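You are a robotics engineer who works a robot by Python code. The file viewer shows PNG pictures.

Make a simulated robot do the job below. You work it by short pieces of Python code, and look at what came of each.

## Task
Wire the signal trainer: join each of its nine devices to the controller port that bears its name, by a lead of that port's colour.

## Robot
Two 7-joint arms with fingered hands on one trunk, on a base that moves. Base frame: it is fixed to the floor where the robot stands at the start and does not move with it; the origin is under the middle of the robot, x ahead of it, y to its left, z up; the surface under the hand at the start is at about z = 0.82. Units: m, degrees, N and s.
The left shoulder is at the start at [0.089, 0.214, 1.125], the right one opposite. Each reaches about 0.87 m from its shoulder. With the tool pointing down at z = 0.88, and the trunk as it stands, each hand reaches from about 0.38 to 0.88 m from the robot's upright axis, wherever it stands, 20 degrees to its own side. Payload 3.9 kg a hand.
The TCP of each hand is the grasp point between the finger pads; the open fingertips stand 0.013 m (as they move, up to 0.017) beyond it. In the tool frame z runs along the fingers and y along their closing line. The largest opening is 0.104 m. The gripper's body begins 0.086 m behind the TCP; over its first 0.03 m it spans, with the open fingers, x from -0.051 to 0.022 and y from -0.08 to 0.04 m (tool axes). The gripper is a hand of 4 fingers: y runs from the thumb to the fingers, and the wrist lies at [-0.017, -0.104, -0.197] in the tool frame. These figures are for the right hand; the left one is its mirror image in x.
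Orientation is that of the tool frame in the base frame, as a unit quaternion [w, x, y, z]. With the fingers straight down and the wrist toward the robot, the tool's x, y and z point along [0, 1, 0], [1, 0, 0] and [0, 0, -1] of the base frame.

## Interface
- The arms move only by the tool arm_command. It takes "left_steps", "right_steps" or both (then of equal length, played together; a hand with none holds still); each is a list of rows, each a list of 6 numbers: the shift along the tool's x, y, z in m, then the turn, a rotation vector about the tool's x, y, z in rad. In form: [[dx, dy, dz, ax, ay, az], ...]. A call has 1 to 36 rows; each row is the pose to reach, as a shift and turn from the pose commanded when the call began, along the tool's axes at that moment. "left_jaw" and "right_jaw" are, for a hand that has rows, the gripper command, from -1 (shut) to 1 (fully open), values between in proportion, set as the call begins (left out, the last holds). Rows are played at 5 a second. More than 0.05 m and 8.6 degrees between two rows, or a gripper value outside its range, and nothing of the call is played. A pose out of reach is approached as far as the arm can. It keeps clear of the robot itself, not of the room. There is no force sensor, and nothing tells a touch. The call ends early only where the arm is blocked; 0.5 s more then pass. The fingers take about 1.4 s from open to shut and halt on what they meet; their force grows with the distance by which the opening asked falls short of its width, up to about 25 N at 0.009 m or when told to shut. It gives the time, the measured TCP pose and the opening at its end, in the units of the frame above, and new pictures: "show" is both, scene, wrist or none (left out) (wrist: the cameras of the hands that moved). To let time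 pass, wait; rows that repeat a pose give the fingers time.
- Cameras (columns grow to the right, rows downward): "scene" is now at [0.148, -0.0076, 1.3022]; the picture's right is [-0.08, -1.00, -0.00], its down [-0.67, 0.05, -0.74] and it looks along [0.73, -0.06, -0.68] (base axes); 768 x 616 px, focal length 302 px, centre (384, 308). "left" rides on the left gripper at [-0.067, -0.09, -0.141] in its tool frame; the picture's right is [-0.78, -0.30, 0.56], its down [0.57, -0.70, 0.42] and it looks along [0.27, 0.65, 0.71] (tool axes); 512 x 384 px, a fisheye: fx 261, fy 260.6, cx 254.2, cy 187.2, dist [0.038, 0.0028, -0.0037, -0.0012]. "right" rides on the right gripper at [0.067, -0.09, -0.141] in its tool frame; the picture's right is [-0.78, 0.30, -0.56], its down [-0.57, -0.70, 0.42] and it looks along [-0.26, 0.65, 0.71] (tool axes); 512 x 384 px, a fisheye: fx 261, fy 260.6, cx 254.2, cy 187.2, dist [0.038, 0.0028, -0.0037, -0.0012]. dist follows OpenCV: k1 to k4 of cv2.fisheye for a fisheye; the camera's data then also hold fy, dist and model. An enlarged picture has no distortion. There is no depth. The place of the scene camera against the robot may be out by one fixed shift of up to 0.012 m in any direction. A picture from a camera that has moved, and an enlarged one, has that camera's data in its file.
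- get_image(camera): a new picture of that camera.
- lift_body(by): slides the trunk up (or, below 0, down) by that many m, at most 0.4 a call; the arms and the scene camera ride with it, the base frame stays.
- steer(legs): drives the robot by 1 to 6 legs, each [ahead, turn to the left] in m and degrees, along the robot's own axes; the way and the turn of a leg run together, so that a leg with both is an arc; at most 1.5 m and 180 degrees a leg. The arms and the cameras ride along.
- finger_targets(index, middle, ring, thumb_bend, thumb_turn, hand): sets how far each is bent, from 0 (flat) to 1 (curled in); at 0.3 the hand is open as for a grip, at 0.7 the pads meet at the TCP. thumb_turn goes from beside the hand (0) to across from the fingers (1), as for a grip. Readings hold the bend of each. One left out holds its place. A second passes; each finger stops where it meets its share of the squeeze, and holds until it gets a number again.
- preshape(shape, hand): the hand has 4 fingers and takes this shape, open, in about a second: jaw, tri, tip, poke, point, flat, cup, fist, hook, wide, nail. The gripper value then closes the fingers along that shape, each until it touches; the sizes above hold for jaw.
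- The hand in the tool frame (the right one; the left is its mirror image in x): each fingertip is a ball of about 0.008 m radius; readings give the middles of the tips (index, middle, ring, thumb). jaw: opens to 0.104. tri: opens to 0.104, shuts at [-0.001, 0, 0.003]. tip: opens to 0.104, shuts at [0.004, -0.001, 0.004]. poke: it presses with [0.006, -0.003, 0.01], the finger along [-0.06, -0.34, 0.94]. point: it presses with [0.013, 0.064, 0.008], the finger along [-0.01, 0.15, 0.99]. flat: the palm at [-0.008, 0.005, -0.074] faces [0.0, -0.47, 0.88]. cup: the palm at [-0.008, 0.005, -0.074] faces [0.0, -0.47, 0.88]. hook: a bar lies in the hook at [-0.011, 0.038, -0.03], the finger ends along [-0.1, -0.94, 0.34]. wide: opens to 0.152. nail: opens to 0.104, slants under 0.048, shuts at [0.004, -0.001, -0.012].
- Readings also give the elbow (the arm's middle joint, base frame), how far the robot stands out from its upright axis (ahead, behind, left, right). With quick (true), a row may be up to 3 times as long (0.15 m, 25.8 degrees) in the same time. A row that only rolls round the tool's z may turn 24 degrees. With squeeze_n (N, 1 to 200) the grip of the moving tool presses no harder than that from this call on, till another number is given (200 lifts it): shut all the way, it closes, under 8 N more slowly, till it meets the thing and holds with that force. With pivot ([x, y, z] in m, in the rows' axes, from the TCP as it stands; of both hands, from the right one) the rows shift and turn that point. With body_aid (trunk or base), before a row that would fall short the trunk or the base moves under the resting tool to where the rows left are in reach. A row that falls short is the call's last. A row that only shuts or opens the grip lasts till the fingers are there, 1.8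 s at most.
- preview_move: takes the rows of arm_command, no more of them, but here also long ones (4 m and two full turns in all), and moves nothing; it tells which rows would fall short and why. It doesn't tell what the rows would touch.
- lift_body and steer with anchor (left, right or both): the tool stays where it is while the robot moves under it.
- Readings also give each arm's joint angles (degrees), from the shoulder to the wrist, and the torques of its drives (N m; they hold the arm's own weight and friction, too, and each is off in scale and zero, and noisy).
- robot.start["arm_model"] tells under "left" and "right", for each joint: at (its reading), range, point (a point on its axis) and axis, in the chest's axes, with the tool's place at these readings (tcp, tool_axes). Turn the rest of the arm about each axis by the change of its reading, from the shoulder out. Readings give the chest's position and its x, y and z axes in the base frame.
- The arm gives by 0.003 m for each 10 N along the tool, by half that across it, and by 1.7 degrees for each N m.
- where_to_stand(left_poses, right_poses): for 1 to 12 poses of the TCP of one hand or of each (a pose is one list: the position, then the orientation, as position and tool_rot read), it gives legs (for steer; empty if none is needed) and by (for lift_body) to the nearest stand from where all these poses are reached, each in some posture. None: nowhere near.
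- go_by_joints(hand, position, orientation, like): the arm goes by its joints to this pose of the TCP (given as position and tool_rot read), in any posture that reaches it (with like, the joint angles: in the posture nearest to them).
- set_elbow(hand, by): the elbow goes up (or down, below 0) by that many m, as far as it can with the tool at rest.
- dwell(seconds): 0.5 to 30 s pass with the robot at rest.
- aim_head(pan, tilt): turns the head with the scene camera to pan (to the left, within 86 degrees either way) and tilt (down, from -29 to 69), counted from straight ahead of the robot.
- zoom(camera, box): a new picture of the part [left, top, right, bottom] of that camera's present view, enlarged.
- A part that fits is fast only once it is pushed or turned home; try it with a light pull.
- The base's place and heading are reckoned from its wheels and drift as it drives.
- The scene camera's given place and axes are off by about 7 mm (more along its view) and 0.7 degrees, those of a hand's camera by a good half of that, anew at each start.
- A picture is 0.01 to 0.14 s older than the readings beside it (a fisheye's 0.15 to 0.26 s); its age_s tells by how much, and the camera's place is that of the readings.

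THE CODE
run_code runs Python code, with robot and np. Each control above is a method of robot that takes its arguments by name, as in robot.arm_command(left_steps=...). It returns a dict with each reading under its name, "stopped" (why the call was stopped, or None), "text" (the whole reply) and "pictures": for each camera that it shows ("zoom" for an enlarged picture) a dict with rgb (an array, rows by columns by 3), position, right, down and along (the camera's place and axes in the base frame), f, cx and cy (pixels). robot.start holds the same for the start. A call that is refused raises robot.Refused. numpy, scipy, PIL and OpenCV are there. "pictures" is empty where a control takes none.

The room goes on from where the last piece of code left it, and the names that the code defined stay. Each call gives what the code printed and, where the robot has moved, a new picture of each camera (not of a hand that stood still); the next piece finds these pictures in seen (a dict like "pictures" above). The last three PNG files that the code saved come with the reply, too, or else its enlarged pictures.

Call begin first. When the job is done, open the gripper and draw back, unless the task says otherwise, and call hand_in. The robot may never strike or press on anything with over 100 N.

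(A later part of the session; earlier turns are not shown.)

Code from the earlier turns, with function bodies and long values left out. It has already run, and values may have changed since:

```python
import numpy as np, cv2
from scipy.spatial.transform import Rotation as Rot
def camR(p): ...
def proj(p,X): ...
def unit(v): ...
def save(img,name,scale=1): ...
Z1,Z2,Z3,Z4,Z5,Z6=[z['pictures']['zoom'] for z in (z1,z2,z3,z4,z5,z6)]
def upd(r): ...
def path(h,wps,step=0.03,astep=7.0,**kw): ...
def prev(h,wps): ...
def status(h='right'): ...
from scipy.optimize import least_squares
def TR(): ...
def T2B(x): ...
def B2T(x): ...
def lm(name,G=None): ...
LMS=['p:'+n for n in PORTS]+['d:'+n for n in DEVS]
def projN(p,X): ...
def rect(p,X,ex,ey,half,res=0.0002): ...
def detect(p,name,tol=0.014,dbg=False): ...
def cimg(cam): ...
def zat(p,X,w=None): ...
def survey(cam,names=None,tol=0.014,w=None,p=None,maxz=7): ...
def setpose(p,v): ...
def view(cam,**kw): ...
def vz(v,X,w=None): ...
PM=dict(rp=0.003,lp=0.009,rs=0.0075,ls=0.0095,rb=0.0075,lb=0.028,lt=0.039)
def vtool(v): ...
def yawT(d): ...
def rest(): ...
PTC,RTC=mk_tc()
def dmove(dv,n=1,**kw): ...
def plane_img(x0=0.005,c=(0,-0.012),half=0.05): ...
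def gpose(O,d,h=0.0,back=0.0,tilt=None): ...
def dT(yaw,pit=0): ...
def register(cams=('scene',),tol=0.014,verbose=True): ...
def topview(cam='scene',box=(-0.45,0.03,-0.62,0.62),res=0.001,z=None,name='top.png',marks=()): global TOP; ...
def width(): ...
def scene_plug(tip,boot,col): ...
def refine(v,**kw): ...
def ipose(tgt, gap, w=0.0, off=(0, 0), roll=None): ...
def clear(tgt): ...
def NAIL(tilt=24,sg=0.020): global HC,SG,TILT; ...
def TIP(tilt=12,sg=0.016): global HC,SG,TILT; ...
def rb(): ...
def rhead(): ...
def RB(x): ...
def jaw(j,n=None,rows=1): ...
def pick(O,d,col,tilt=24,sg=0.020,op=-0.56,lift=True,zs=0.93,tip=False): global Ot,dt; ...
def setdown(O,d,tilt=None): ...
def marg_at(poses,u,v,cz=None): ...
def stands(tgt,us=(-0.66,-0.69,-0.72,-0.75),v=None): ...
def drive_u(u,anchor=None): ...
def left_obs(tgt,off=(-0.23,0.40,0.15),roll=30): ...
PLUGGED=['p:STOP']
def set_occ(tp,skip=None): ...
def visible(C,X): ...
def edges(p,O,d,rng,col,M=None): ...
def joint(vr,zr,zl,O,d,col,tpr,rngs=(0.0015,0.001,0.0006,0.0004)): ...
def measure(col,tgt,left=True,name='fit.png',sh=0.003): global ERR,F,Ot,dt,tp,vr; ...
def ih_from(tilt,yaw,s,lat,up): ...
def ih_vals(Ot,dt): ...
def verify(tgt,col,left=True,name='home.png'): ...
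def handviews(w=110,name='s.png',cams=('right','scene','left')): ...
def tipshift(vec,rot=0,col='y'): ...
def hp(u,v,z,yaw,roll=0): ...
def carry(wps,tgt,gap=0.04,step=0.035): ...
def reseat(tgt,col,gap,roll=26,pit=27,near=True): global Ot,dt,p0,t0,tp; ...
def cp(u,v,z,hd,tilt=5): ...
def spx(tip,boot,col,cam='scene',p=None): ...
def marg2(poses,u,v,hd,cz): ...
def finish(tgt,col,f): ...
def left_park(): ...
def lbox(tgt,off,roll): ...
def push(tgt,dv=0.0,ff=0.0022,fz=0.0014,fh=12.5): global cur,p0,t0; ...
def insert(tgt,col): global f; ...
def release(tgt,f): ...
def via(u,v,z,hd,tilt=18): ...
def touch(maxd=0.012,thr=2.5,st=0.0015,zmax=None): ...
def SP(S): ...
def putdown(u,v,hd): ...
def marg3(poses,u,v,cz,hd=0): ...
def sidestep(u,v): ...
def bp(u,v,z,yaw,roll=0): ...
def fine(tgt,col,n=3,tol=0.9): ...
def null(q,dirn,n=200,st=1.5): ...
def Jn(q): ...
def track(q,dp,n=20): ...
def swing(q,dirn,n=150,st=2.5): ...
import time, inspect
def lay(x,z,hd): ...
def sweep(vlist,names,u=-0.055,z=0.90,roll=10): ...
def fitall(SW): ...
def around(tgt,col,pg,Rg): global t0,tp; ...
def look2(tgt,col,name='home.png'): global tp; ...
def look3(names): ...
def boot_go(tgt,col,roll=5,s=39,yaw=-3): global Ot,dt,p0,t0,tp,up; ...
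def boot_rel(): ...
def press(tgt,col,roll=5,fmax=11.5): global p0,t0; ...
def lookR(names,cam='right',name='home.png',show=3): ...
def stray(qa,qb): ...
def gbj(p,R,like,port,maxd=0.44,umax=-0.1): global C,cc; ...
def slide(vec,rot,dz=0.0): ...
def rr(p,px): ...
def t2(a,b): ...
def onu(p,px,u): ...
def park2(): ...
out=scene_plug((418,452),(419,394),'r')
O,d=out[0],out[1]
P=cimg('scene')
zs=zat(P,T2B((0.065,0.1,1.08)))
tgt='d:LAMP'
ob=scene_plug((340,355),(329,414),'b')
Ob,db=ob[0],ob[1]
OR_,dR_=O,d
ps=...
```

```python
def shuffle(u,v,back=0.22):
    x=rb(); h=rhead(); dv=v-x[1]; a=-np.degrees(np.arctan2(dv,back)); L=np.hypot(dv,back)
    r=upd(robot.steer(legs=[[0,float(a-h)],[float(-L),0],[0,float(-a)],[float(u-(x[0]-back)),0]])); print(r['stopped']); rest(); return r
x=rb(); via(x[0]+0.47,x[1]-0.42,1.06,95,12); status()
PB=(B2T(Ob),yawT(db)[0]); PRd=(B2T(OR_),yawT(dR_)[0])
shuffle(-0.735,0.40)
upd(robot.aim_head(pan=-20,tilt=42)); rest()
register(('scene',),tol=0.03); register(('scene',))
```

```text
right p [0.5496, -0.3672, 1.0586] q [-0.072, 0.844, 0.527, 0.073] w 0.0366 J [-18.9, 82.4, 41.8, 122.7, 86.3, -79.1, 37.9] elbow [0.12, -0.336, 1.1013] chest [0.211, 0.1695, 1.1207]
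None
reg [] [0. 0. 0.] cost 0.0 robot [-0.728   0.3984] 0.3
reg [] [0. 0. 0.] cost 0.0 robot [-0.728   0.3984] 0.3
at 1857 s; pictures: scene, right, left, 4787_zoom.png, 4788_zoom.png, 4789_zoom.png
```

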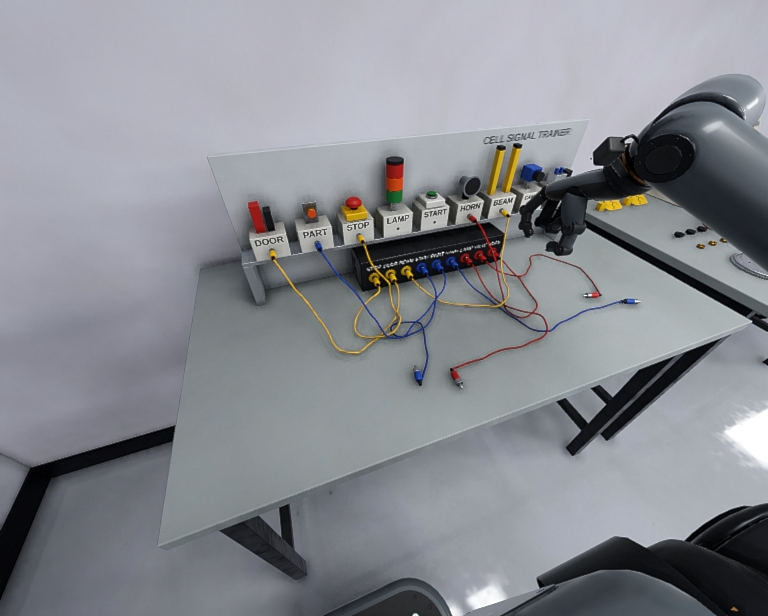

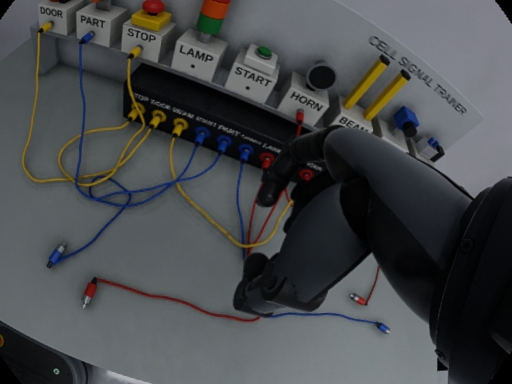

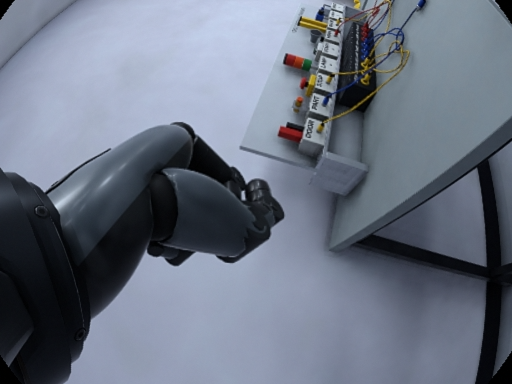

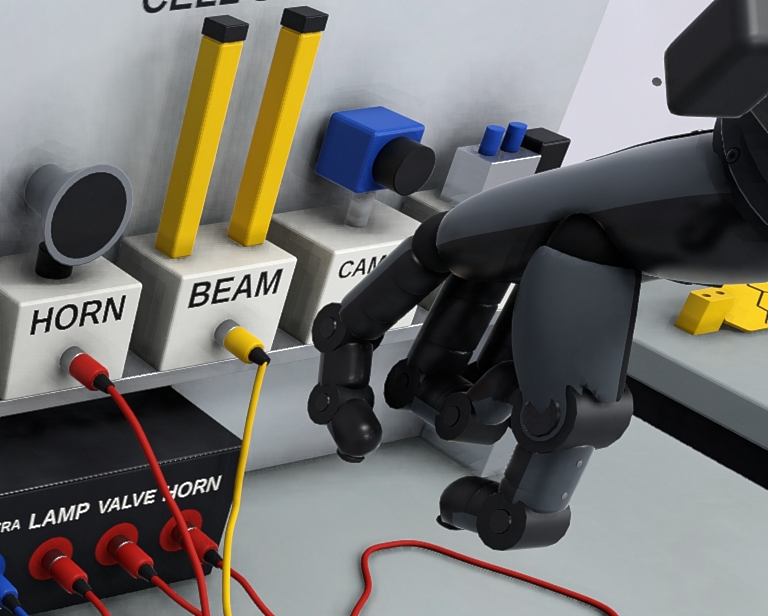

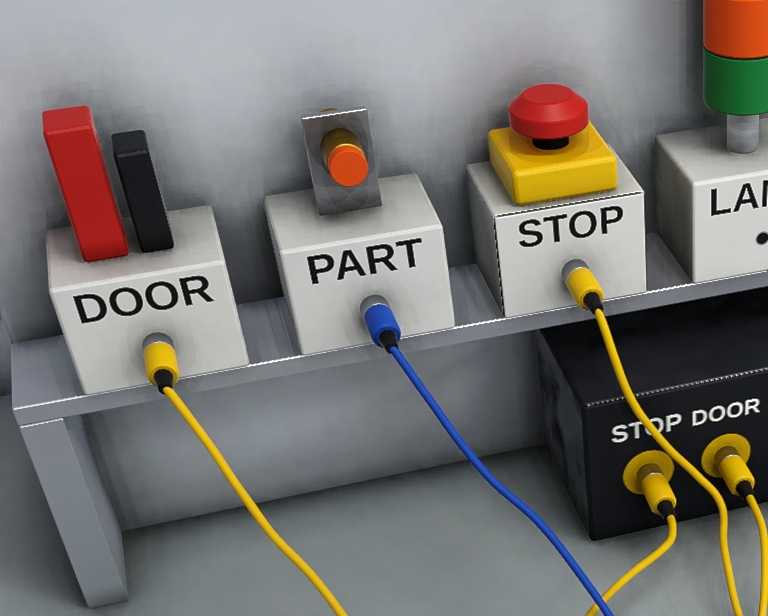

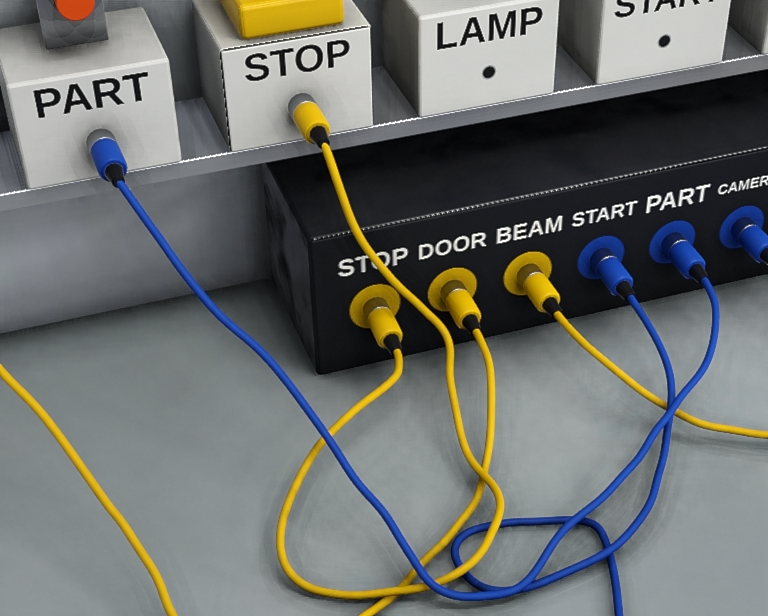

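```python
x=rb(); via(x[0]+0.40,x[1]-0.60,1.0,100,10); rest(); status()
register(('scene',),tol=0.03); register(('scene',))
v=survey('scene'); print(v.keys(), {k:(list(dd.keys())) for k,dd in v['obs'].items()}); print(list(v['obs'].values())[0]['dc'], v['raw'])
print(type(LMS), list(LMS)[:30] if not isinstance(LMS,dict) else list(LMS.items())[:3])
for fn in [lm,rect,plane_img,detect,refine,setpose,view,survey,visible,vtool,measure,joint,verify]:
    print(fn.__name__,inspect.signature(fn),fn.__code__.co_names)
```

```text
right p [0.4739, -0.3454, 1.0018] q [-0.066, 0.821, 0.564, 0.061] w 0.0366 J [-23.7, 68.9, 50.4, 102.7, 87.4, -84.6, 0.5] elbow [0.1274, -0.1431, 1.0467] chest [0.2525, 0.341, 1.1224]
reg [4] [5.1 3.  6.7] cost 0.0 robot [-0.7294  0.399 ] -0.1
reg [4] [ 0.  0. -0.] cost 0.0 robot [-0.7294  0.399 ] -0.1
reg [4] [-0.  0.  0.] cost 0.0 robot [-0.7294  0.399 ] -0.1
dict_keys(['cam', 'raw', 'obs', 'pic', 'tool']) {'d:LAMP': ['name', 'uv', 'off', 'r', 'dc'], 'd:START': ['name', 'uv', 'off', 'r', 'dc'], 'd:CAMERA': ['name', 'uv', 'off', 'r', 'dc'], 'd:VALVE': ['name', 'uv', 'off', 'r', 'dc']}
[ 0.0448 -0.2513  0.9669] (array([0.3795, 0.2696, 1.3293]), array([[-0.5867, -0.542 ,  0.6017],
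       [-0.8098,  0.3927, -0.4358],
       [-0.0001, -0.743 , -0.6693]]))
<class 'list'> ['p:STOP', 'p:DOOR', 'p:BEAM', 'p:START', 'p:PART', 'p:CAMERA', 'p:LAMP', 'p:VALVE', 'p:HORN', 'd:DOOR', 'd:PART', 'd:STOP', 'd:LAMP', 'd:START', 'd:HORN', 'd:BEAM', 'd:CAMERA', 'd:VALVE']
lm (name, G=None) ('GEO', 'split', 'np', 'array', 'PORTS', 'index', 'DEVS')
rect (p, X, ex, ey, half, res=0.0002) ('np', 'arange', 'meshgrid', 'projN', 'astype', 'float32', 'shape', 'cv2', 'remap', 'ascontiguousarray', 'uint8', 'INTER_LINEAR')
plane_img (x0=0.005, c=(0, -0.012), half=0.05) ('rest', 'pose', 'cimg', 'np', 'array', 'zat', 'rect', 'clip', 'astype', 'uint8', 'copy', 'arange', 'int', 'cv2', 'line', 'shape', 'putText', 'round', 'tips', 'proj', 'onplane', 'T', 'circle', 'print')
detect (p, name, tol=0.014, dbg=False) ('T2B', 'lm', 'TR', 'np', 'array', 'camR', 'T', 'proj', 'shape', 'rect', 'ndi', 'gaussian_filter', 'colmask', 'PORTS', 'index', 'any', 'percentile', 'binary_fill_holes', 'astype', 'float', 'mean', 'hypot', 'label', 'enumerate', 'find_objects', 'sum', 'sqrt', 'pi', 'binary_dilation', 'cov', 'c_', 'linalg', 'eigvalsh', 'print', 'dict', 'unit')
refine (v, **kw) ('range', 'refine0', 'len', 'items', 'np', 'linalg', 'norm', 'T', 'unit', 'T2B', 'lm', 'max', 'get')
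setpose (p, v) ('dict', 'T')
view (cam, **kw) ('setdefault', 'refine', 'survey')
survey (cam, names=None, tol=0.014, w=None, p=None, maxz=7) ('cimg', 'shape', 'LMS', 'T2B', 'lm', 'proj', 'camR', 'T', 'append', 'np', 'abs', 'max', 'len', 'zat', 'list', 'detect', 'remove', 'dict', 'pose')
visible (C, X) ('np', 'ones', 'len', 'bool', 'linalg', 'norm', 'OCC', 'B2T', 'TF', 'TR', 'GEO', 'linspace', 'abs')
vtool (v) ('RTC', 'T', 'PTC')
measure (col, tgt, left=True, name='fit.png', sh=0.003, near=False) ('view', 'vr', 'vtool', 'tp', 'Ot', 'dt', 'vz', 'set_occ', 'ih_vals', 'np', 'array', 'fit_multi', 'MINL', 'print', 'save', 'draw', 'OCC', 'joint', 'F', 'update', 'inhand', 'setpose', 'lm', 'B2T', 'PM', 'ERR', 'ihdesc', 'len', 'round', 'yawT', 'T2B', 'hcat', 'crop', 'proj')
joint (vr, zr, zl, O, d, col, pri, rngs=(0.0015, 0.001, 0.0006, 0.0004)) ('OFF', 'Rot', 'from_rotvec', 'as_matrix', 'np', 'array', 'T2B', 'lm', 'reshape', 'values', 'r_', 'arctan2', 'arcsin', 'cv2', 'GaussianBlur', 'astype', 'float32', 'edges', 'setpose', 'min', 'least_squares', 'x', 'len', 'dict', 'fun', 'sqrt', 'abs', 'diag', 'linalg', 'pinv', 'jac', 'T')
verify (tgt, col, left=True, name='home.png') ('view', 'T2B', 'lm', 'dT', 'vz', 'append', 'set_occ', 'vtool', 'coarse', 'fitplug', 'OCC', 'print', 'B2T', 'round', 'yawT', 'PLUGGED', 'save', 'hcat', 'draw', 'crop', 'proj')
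at 1859 s; pictures: scene, right, 4810_zoom.png, 4811_zoom.png, 4812_zoom.png
```

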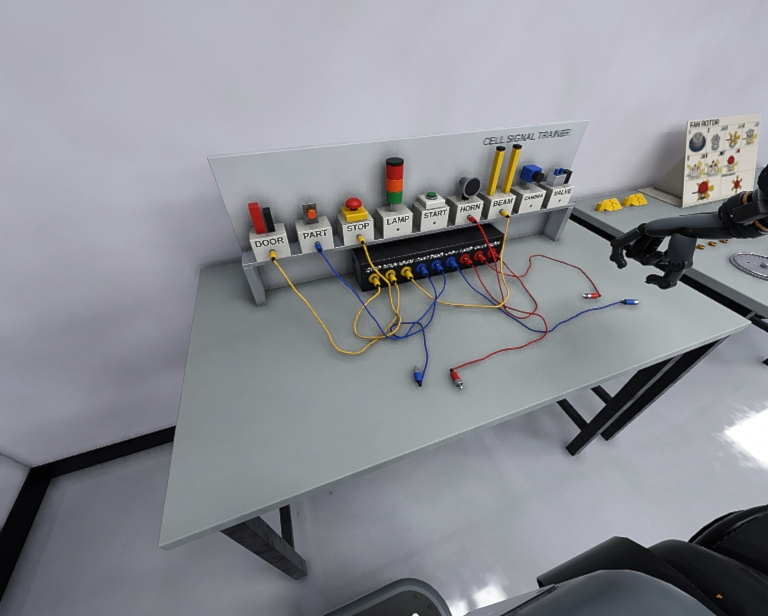

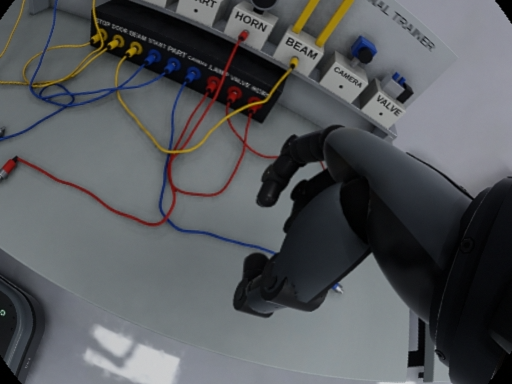

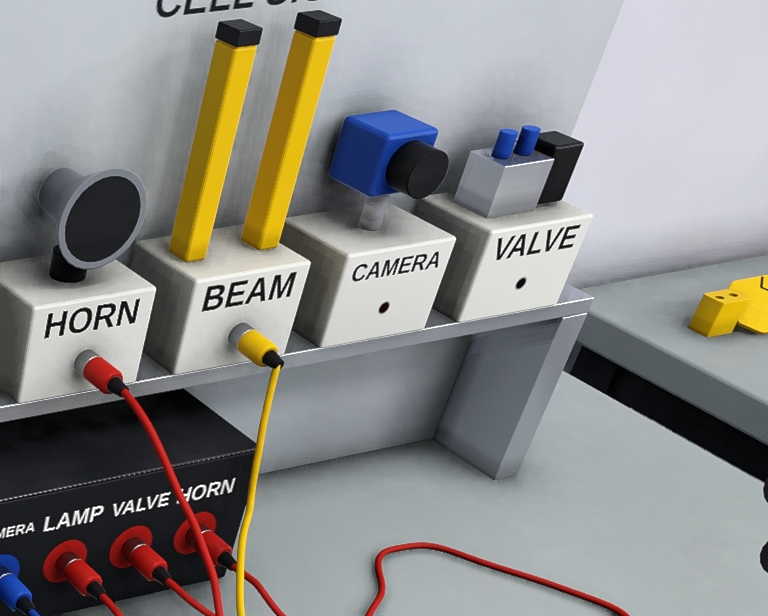

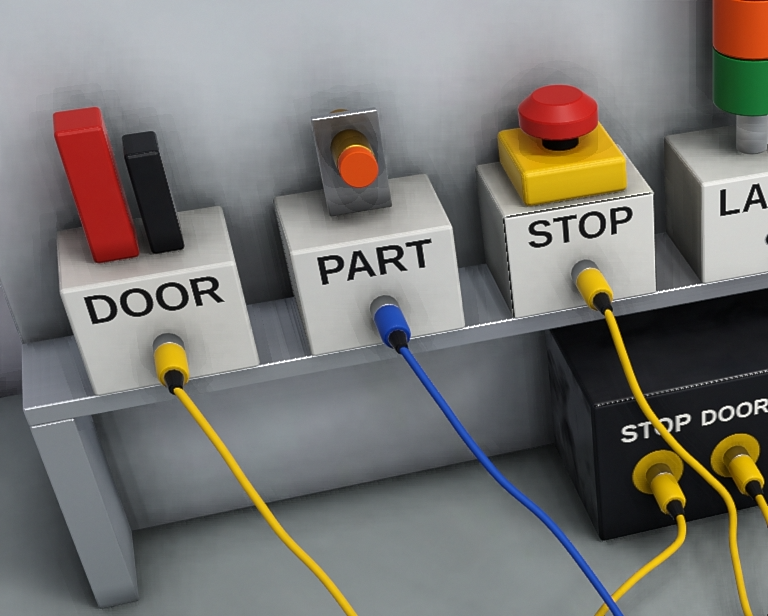

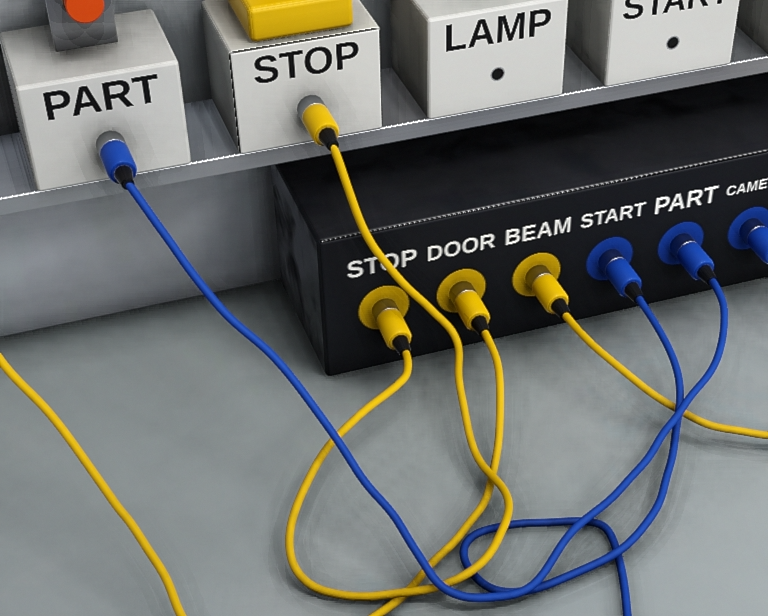

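```python
cands={}
for k in ['z1','z2','z3','z4','z5','z6','Z1','Z2','Z3','Z4','Z5','Z6','S0','P1','Q1','Q2']:
    p=globals()[k]
    if isinstance(p,dict) and 'rgb' in p:
        ds={n:detect(p,n,tol=0.02) for n in LMS}; ds={n:x for n,x in ds.items() if x}
        print(k,p['rgb'].shape,round(p['f']),B2T(p['position']).round(2),{n:(np.array(x['off'])*1000).round(1).tolist() for n,x in ds.items()}); cands[k]=(p,ds)
v=survey('scene'); o=v['obs']['d:LAMP']; print(o)
z=zat(v['pic'],T2B(lm('d:LAMP'))); o2=detect(z,'d:LAMP'); print(o2)
X=T2B(lm('d:LAMP')); Xs=X+TR()@np.array([0,o2['off'][0],o2['off'][1]]); print(unit(camR(z).T@(Xs-z['position'])), unit(camR(z).T@(X-z['position'])),proj(z,Xs))
print(PLUGGED)
```

```text
Z1 (616, 768, 3) 1288 [-0.74  0.04  1.3 ] {'p:BEAM': [9.1, -17.5], 'p:START': [8.4, -17.2], 'p:PART': [7.9, -16.8], 'p:CAMERA': [7.4, -16.5], 'p:LAMP': [7.0, -16.2], 'p:VALVE': [6.7, -15.8], 'p:HORN': [6.5, -15.4], 'd:STOP': [11.2, -16.4], 'd:LAMP': [9.6, -15.8], 'd:START': [8.3, -15.3], 'd:HORN': [7.5, -14.8], 'd:BEAM': [7.1, -14.3]}
Z2 (616, 768, 3) 1159 [-0.74  0.04  1.3 ] {'p:BEAM': [9.1, -17.5], 'p:START': [8.4, -17.2], 'p:PART': [7.8, -16.8], 'p:CAMERA': [7.4, -16.5], 'd:STOP': [11.2, -16.4], 'd:LAMP': [9.5, -15.9], 'd:START': [8.3, -15.3]}
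Z3 (616, 768, 3) 1159 [-0.74  0.04  1.3 ] {'p:LAMP': [6.9, -16.2], 'p:VALVE': [6.6, -15.8], 'p:HORN': [6.4, -15.5], 'd:HORN': [7.5, -14.8], 'd:BEAM': [7.1, -14.3], 'd:CAMERA': [7.1, -13.7], 'd:VALVE': [7.5, -13.2]}
Z4 (616, 768, 3) 1546 [-0.74  0.04  1.3 ] {}
Z5 (616, 768, 3) 1030 [-0.74  0.04  1.3 ] {'p:PART': [7.8, -16.8], 'p:CAMERA': [7.3, -16.5], 'p:LAMP': [6.9, -16.2], 'p:VALVE': [6.6, -15.8], 'p:HORN': [6.4, -15.5]}
Z6 (616, 768, 3) 1054 [-0.74  0.04  1.3 ] {}
P1 (384, 512, 3) 261 [-0.24 -0.04  1.03] {'p:STOP': [8.1, -1.2], 'p:DOOR': [7.4, -0.8], 'p:BEAM': [7.0, -0.5], 'p:START': [6.7, -0.0], 'p:PART': [6.6, 0.3], 'd:DOOR': [14.5, -0.8], 'd:PART': [11.3, -0.6], 'd:STOP': [9.0, -0.3], 'd:LAMP': [7.6, -0.1], 'd:START': [7.2, 0.2], 'd:HORN': [7.7, 0.5], 'd:BEAM': [9.2, 0.8]}
Q1 (512, 512, 3) 1408 [-0.24 -0.04  1.03] {}
Q2 (616, 768, 3) 3864 [-0.6   0.23  1.31] {}
{'name': 'd:LAMP', 'uv': array([201.0333, 138.3903]), 'off': array([ 0.    , -0.0001]), 'r': np.float64(0.0033964025490657865), 'dc': array([ 0.0448, -0.2513,  0.9669])}
{'name': 'd:LAMP', 'uv': array([383.9065, 307.7846]), 'off': array([ 0.    , -0.0001]), 'r': np.float64(0.003411364747264559), 'dc': array([ 0.0448, -0.2513,  0.9669])}
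[ 0.0447 -0.2511  0.9669] [ 0.0448 -0.2512  0.9669] [383.7343 308.2037]
['p:STOP', 'd:STOP', 'p:DOOR', 'd:DOOR', 'p:BEAM', 'p:START', 'p:PART', 'd:PART', 'p:CAMERA', 'p:LAMP', 'p:VALVE', 'p:HORN', 'd:HORN', 'd:BEAM']
at 1859 s; pictures: 4817_zoom.png, 4818_zoom.png, 4819_zoom.png
```

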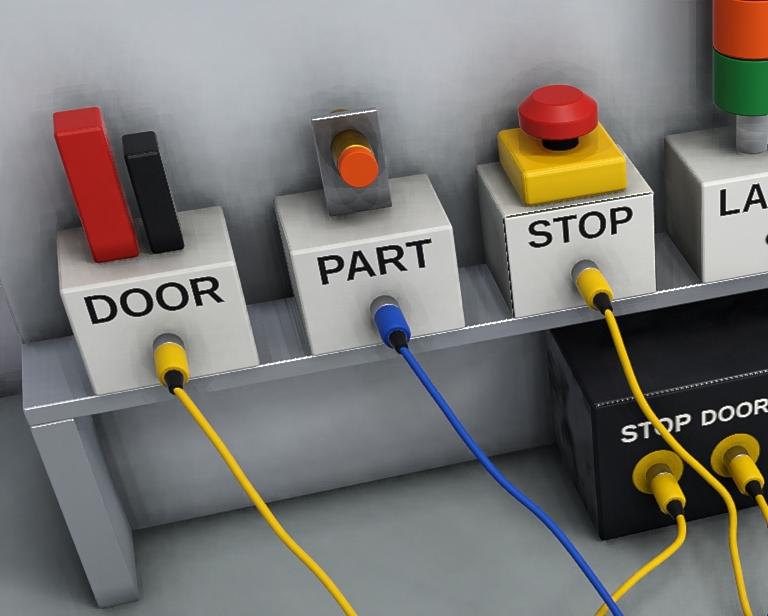

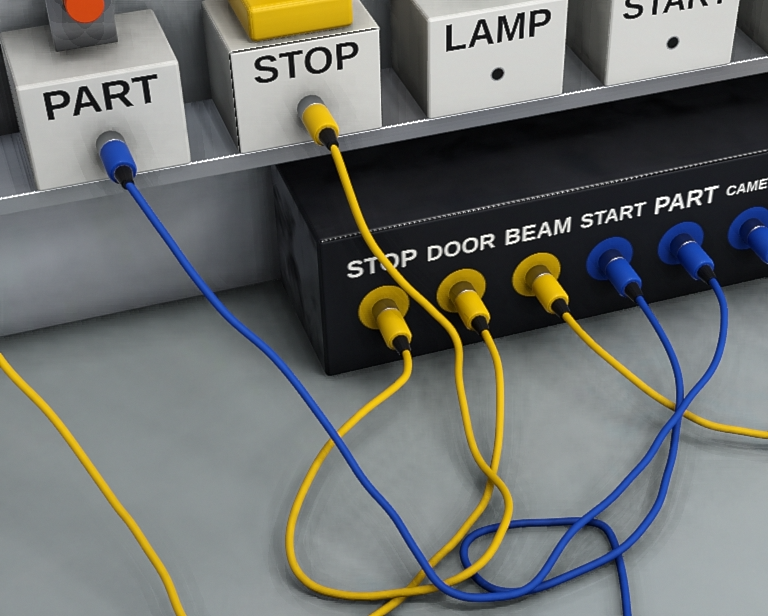

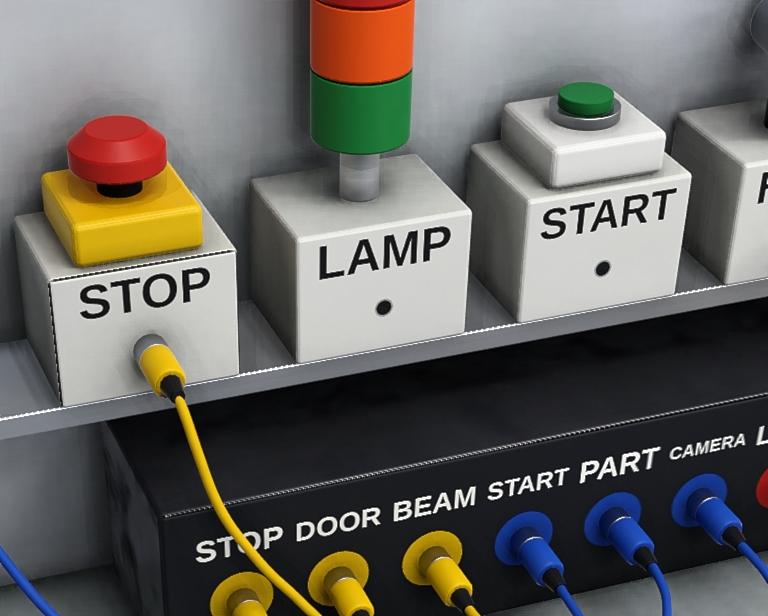

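```python
ZE=[Z1,Z2,Z3]; obsE=[]
for p in ZE:
    for n in LMS:
        x=detect(p,n,tol=0.03)
        if x and abs(x['off'][0]-0.010)<0.008 and abs(x['off'][1]+0.016)<0.005: obsE.append((n,x['dc']))
print(sorted(set(n for n,_ in obsE)))
P0=np.array(Z1['position']); R0=camR(Z1)
def fE(x):
    R=R0@Rot.from_rotvec(x[3:]).as_matrix(); c=(np.array([T2B(lm(n)) for n,_ in obsE])-(P0+x[:3]))@R; c/=np.linalg.norm(c,axis=1)[:,None]
    return ((c-np.array([dd for _,dd in obsE]))*1000).ravel()
s=least_squares(fE,np.zeros(6),x_scale=1e-3); print(s.x.round(4),np.abs(s.fun).max().round(3))
RE=R0@Rot.from_rotvec(s.x[3:]).as_matrix(); ZE=[dict(p,position=P0+s.x[:3],right=RE[:,0],down=RE[:,1],along=RE[:,2]) for p in ZE]
RES=0.0002
def patch(p,XT,hv,hz):
    vv,zz=np.meshgrid(np.arange(hv,-hv-1e-9,-RES),np.arange(hz,-hz-1e-9,-RES))
    X=T2B(XT)+vv[...,None]*TR()[:,1]+zz[...,None]*np.array([0,0,1.]); uv=(projN(p,X)-0.5).astype(np.float32); H,W=p['rgb'].shape[:2]
    ok=(uv[...,0]>0)&(uv[...,0]<W-1)&(uv[...,1]>0)&(uv[...,1]<H-1)
    return cv2.remap(np.ascontiguousarray(p['rgb']),uv[...,0],uv[...,1],cv2.INTER_CUBIC),ok
LAB={'d':(0.0215,0.034,0.0085),'p':(0.0265,0.0215,0.006)}
TPL={}; rows=[[],[]]
for n in LMS:
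    dz,hv,hz=LAB[n[0]]
    for p in ZE[::-1]:
        im,ok=patch(p,lm(n)+[0,0,dz],hv,hz)
        if ok.all(): TPL[n]=im; break
    if n in TPL: rows[n[0]=='d'].append(TPL[n])
print(len(TPL))
a=np.hstack(rows[0]); b=np.hstack(rows[1]); W=max(a.shape[1],b.shape[1]); save(cv2.resize(np.vstack([np.pad(a,((0,4),(0,W-a.shape[1]),(0,0))),np.pad(b,((0,0),(0,W-b.shape[1]),(0,0)))]),None,fx=0.5,fy=1.0),'s.png')
```

```text
['d:BEAM', 'd:CAMERA', 'd:DOOR', 'd:HORN', 'd:LAMP', 'd:PART', 'd:START', 'd:STOP', 'd:VALVE', 'p:BEAM', 'p:CAMERA', 'p:DOOR', 'p:HORN', 'p:LAMP', 'p:PART', 'p:START', 'p:STOP', 'p:VALVE']
[-0.008  -0.0021 -0.0067 -0.0059 -0.0136 -0.0089] 0.076
18
at 1859 s; pictures: s.png
```

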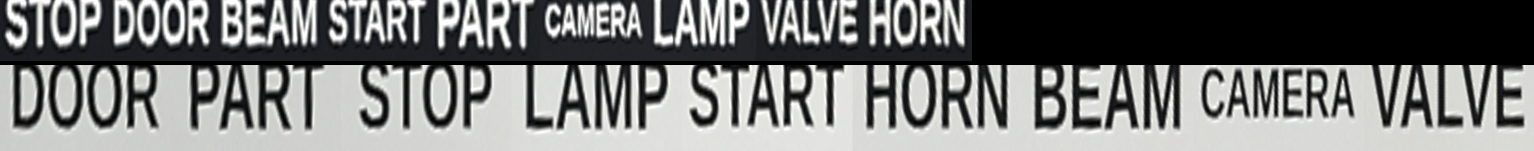

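```python
LAB={'d':(0.0243,0.034,0.009),'p':(0.0283,0.0215,0.0068)}
def gray(im): return cv2.GaussianBlur(im.astype(np.float32).mean(2),(0,0),1.5)
for n in LMS:
    dz,hv,hz=LAB[n[0]]
    for p in ZE[::-1]:
        im,ok=patch(p,lm(n)+[0,0,dz],hv,hz)
        if ok.all(): TPL[n]=gray(im); break
if 'detect0' not in globals(): detect0=detect
LABELS=True; MINC=0.86
def dlabel(p,name,tol):
    dz,hv,hz=LAB[name[0]]; XT=lm(name)+[0,0,dz]; pos=np.array(p['position']); w=T2B(XT)-pos
    if (w@dT(0))/np.linalg.norm(w)<0.14: return None      # too grazing
    if (camR(p).T@w)[2]<0.03: return None
    im0,ok0=patch(p,XT,hv,hz)
    if not ok0.all(): return None
    im,ok=patch(p,XT,hv+tol,hz+tol); g=gray(im); r=cv2.matchTemplate(g,TPL[name],cv2.TM_CCOEFF_NORMED); i,j=np.unravel_index(r.argmax(),r.shape)
    if r[i,j]<MINC or i in (0,r.shape[0]-1) or j in (0,r.shape[1]-1): return None
    sp=lambda a,b,c:0.5*(a-c)/(a-2*b+c); fi=i+sp(*r[i-1:i+2,j]); fj=j+sp(*r[i,j-1:j+2])
    off=-np.array([fj-(r.shape[1]-1)/2,fi-(r.shape[0]-1)/2])*RES; Xs=T2B(lm(name)+[0,off[0],off[1]])
    return dict(name=name,uv=proj(p,Xs),off=off,r=0.0034,dc=unit(camR(p).T@(Xs-pos)),c=float(r[i,j]))
def detect(p,name,tol=0.014,dbg=False):
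    x=None if name in PLUGGED else detect0(p,name,tol,dbg)
    if x is None and LABELS: x=dlabel(p,name,tol)
    return x
for cam in ('scene','right'):
    v=view(cam); print(cam,len(v['obs']))
    for n in LMS:
        X=T2B(lm(n)+[0,0,0.015]); uv=proj(v['pic'],X); H,W=v['pic']['rgb'].shape[:2]
        if not (0<uv[0]<W and 0<uv[1]<H): continue
        z=vz(v,X); a=dlabel(z,n,0.006); b=None if n in PLUGGED else detect0(z,n)
        print('  ',n,None if a is None else ((a['off']*1000).round(2),round(a['c'],2)),'' if b is None else (b['off']*1000).round(2))
save(np.zeros((8,8,3),np.uint8),'n.png')
```

```text
scene 18
   p:STOP (array([-0.07,  0.05]), 0.9) 
   p:DOOR (array([-0.08,  0.01]), 0.98) 
   p:BEAM (array([-0.06,  0.01]), 0.98) 
   p:START (array([-0.06,  0.02]), 0.98) 
   p:PART (array([-0.04,  0.01]), 0.99) 
   p:CAMERA (array([0., 0.]), 0.99) 
   p:LAMP (array([0.04, 0.05]), 0.99) 
   p:VALVE (array([-0.03, -0.02]), 0.99) 
   p:HORN (array([-0.04,  0.01]), 0.94) 
   d:DOOR (array([0.02, 0.04]), 0.99) 
   d:PART (array([0.07, 0.03]), 0.99) 
   d:STOP (array([0.11, 0.01]), 0.99) 
   d:LAMP (array([0.11, 0.  ]), 0.99) [0.03 0.01]
   d:START (array([0.14, 0.01]), 0.99) [-0.03  0.  ]
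   d:HORN (array([0.16, 0.01]), 0.99) 
   d:BEAM (array([ 0.17, -0.  ]), 0.99) 
   d:CAMERA (array([0.14, 0.  ]), 0.99) [0.04 0.03]
   d:VALVE (array([ 0.13, -0.01]), 1.0) [0.12 0.01]
right 14
   p:STOP (array([0.14, 0.03]), 0.87) 
   p:DOOR (array([0.12, 0.09]), 0.98) 
   p:BEAM (array([0.05, 0.06]), 0.98) 
   p:START (array([-0.08,  0.08]), 0.98) 
   p:PART (array([0.01, 0.08]), 0.98) 
   p:CAMERA (array([0.04, 0.06]), 0.98) 
   p:LAMP (array([-0.05,  0.09]), 0.94) 
   p:VALVE (array([0.05, 0.06]), 0.98) 
   p:HORN (array([0.03, 0.09]), 0.93) 
   d:START None [-0.   -0.09]
   d:HORN (array([-0.08,  0.06]), 0.99) 
   d:BEAM (array([0.02, 0.08]), 0.99) 
   d:CAMERA (array([0.06, 0.05]), 0.99) [-0.08 -0.08]
   d:VALVE (array([0.13, 0.02]), 0.99) [-0.07 -0.04]
at 1859 s; pictures: n.png
```

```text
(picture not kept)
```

```python
register(('scene',),verbose=True)
O,d=T2B(PRd[0]),dT(PRd[1]); NAIL(26,0.020)
p,R=gpose(O,d,0.10)
via(-0.31,0.02,0.97,140,18); status()
print(prev('right',[gpose(O,d,0.10),gpose(O,d,0.0)])[:300])
res=pick(O,d,'r',tilt=26,sg=0.020); print(res,width()); status()
```

```text
reg [18] [ 0.1 -0.   0. ] cost 0.5 robot [-0.7295  0.399 ] -0.1
right p [0.5531, -0.1391, 0.9662] q [-0.145, 0.568, 0.808, 0.052] w 0.0366 J [-12.6, 72.9, 30.7, 118.4, 107.1, -85.6, -8.9] elbow [0.1684, -0.1591, 1.0499] chest [0.2517, 0.3405, 1.1197]
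every row is in reach
right fingertips at the last pose, as now bent (base frame): [[0.59, -0.018, 0.831], [0.603, -0.058, 0.856], [0.618, -0.071, 0.855], [0.568, -0.066, 0.833]]
hover e [-0.2 -0.7 -0.2  1.4  0.1 -1.9] 1 plug [-0.3332  0.1187  0.8256] (177.5, 0.0) 77 80 94 moved [ 2.2  1.5 -0.3]
touch [-0.3133  0.1158  0.8297] [ 2.2  0.8 -4.2] above axis 3.7
shut 26.8
inhand tilt 26.7 yaw -5.7 s 20.8 lat -2.7 up -3.8 61 73 [77] w 24.7 
True 24.7
right p [0.5777, -0.0445, 0.8305] q [-0.223, 0.28, 0.934, 0.009] w 0.0072 J [13.4, 65.6, -12.7, 109.4, 105.8, -90.7, -33.9] elbow [0.2594, -0.1612, 1.0106] chest [0.2525, 0.3426, 1.1225]
at 1873 s; pictures: scene, right, pick.png
```

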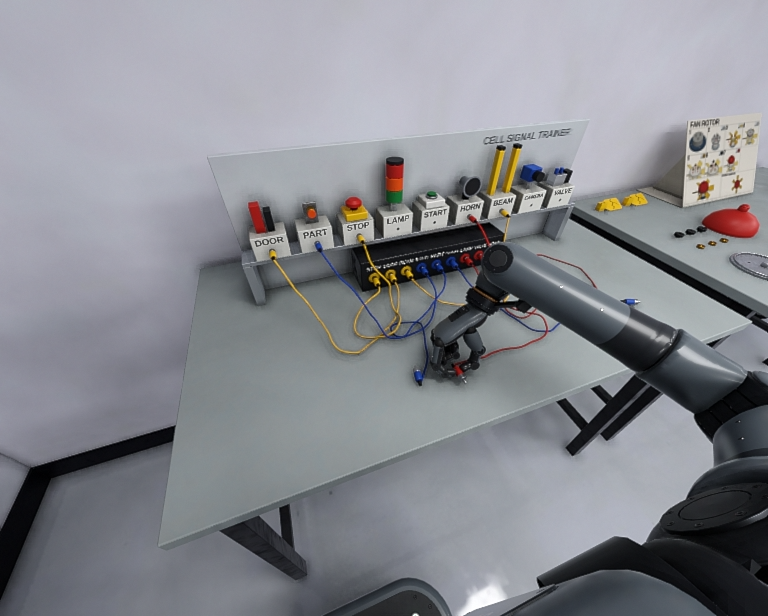

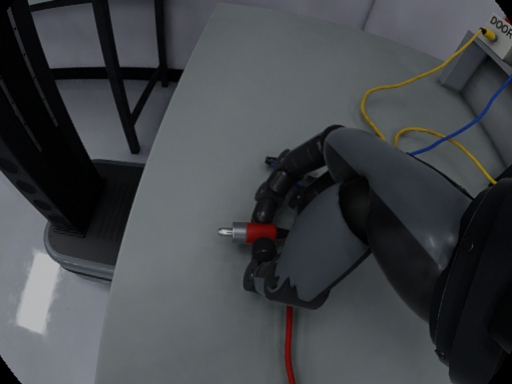

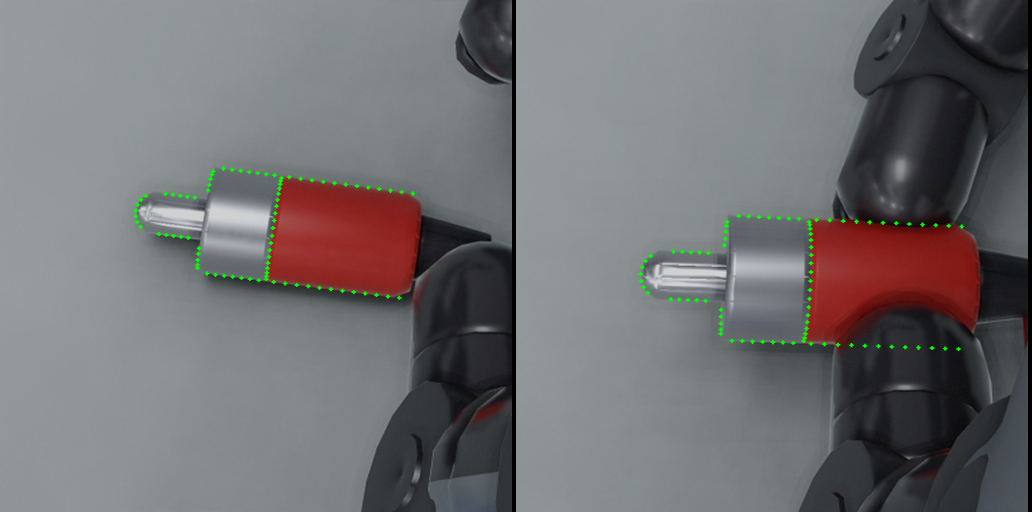

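```python
tgt='d:LAMP'; ROLL=34; MINP=27
wp=[hp(-0.32,0.11,0.91,172),hp(-0.22,0.11,0.99,125),hp(-0.13,0.09,1.02,75,5),hp(-0.09,0.08,1.01,30,18)]
print(prev('right',wp)[:100])
path('right',wp,step=0.025,astep=7); rest(); status(); print(width())
```

```text
every row is in reach
right fingertips at the last pose, as now bent (base frame): [[0.768, -0.154, 
right p [0.7654, -0.1408, 0.9993] q [-0.188, 0.963, -0.086, 0.175] w 0.0065 J [48.9, 68.7, -31.1, 105.7, 63.6, -101.4, 126.6] elbow [0.3647, -0.1693, 1.0853] chest [0.2515, 0.3417, 1.1159]
24.7
at 1879 s; pictures: scene, right
```

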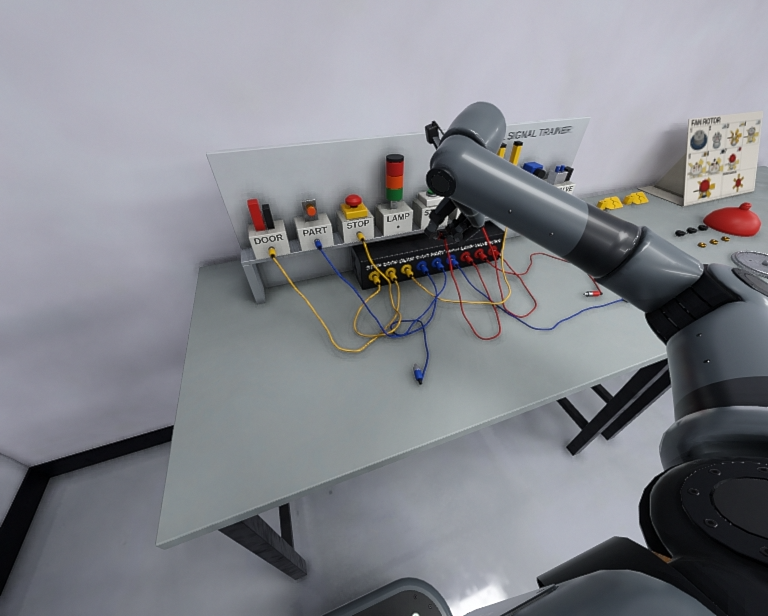

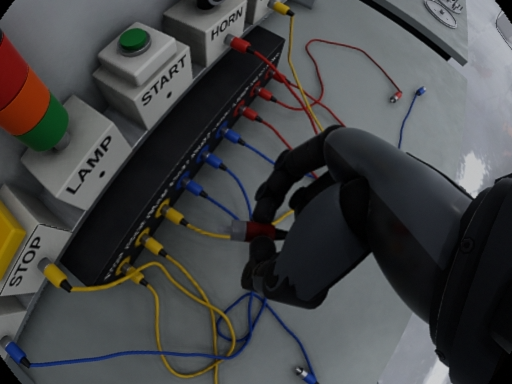

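```python
upd(robot.lift_body(by=0.08,anchor='right')); rest()
carry([],tgt); status()
lbox(tgt,(-0.23,0.40,0.15),35)
print(left_obs(tgt,off=(-0.23,0.40,0.15),roll=35)); rest()
measure('r',tgt); clear(tgt)
```

```text
w 23.4
right p [0.8466, -0.1325, 0.9549] q [-0.264, 0.871, -0.358, 0.209] w 0.0061 J [50.8, 48.6, -37.0, 80.8, 57.7, -95.1, 151.8] elbow [0.4334, -0.1157, 1.1071] chest [0.251, 0.3427, 1.1959]
left box [-0.15   0.368  1.049] [0.002 0.515 1.219] tcp [-0.041  0.414  1.078]
True
tilt 23.0 yaw -3.5 s 21.2 lat -2.4 up -4.3 | R (56, 73) L (49, 57) lm 1 10 e [ 0.7 -0.8 -1. ] k -0.2% | tip [-40.86  -2.98   0.6 ] dir (-4.3, 2.1)
cam at home [0.037  0.071  1.1335] ik (array([ 62.8439,  44.3324, -47.5789,  61.6532,  62.9072, -86.4078, 144.3002]), np.float64(6.478665753756523e-06))
at 1888 s; pictures: scene, right, left, fit.png
```

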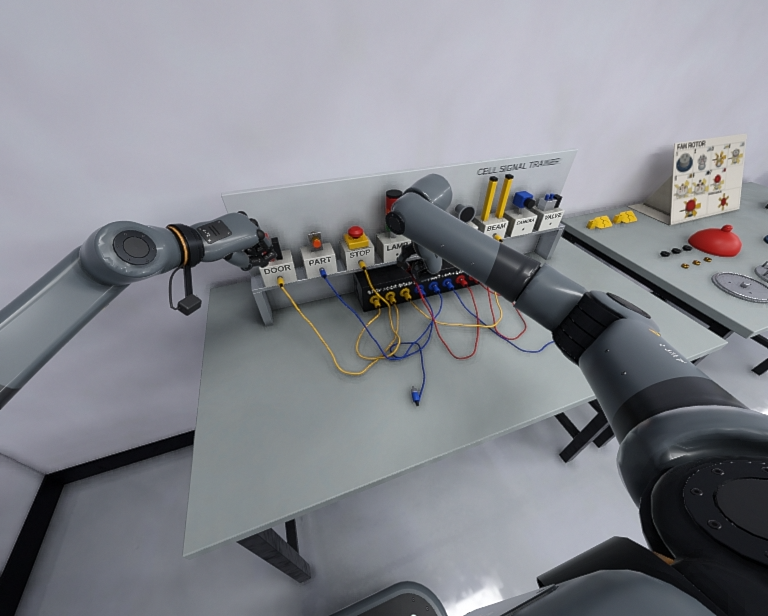

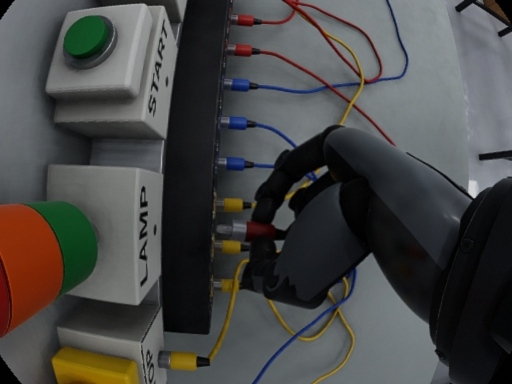

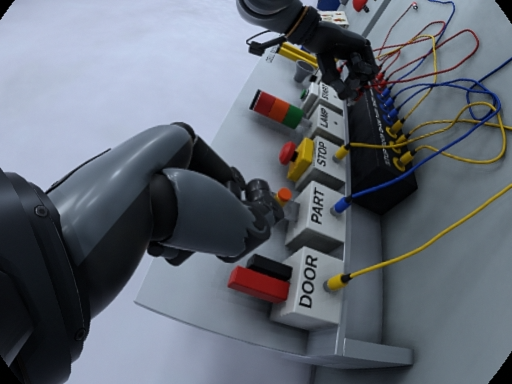

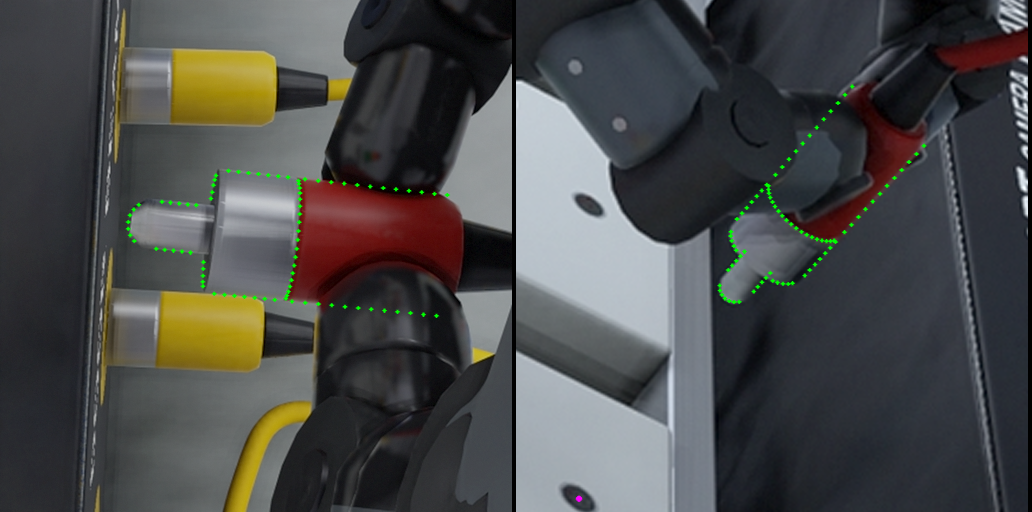

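```python
ok=fine(tgt,'r'); print(ok)
if ok: insert(tgt,'r')
```

```text
tilt 23.0 yaw -3.2 s 21.3 lat -2.4 up -4.3 | R (64, 69) L (44, 56) lm 2 8 e [ 0.4 -0.9 -0.3] k 0.3% | tip [-2.58 -0.3   0.18] dir (-2.3, 2.8)
True
0.5:0.2(1|1.6,-0.2) -1.5:-0.3(3|1.0,0.4) -3.5:1.3(6|-0.1,0.1) -5.5:2.9(7|0.7,0.2) -7.5:3.5(9|1.1,1.0) -9.5:4.0(8|-0.6,0.5) -11.5:7.5(10|1.5,1.1) -13.5:5.6(12|0.4,-0.0) -15.5:5.3(15|1.8,-0.4) -17.0:8.2(15|1.7,-0.3) -18.3:12.3(16|1.6,-0.3) -19.6:11.0(17|1.5,0.3) -20.9:11.3(18|1.6,0.9) -22.0:10.7(19|2.1,-0.2) -23.2:13.7(20|2.0,-0.2)
F [13.7 -0.1  3.6] fb [-1.8 -0.4]
at 1899 s; pictures: scene, right, fit.png, home.png
```

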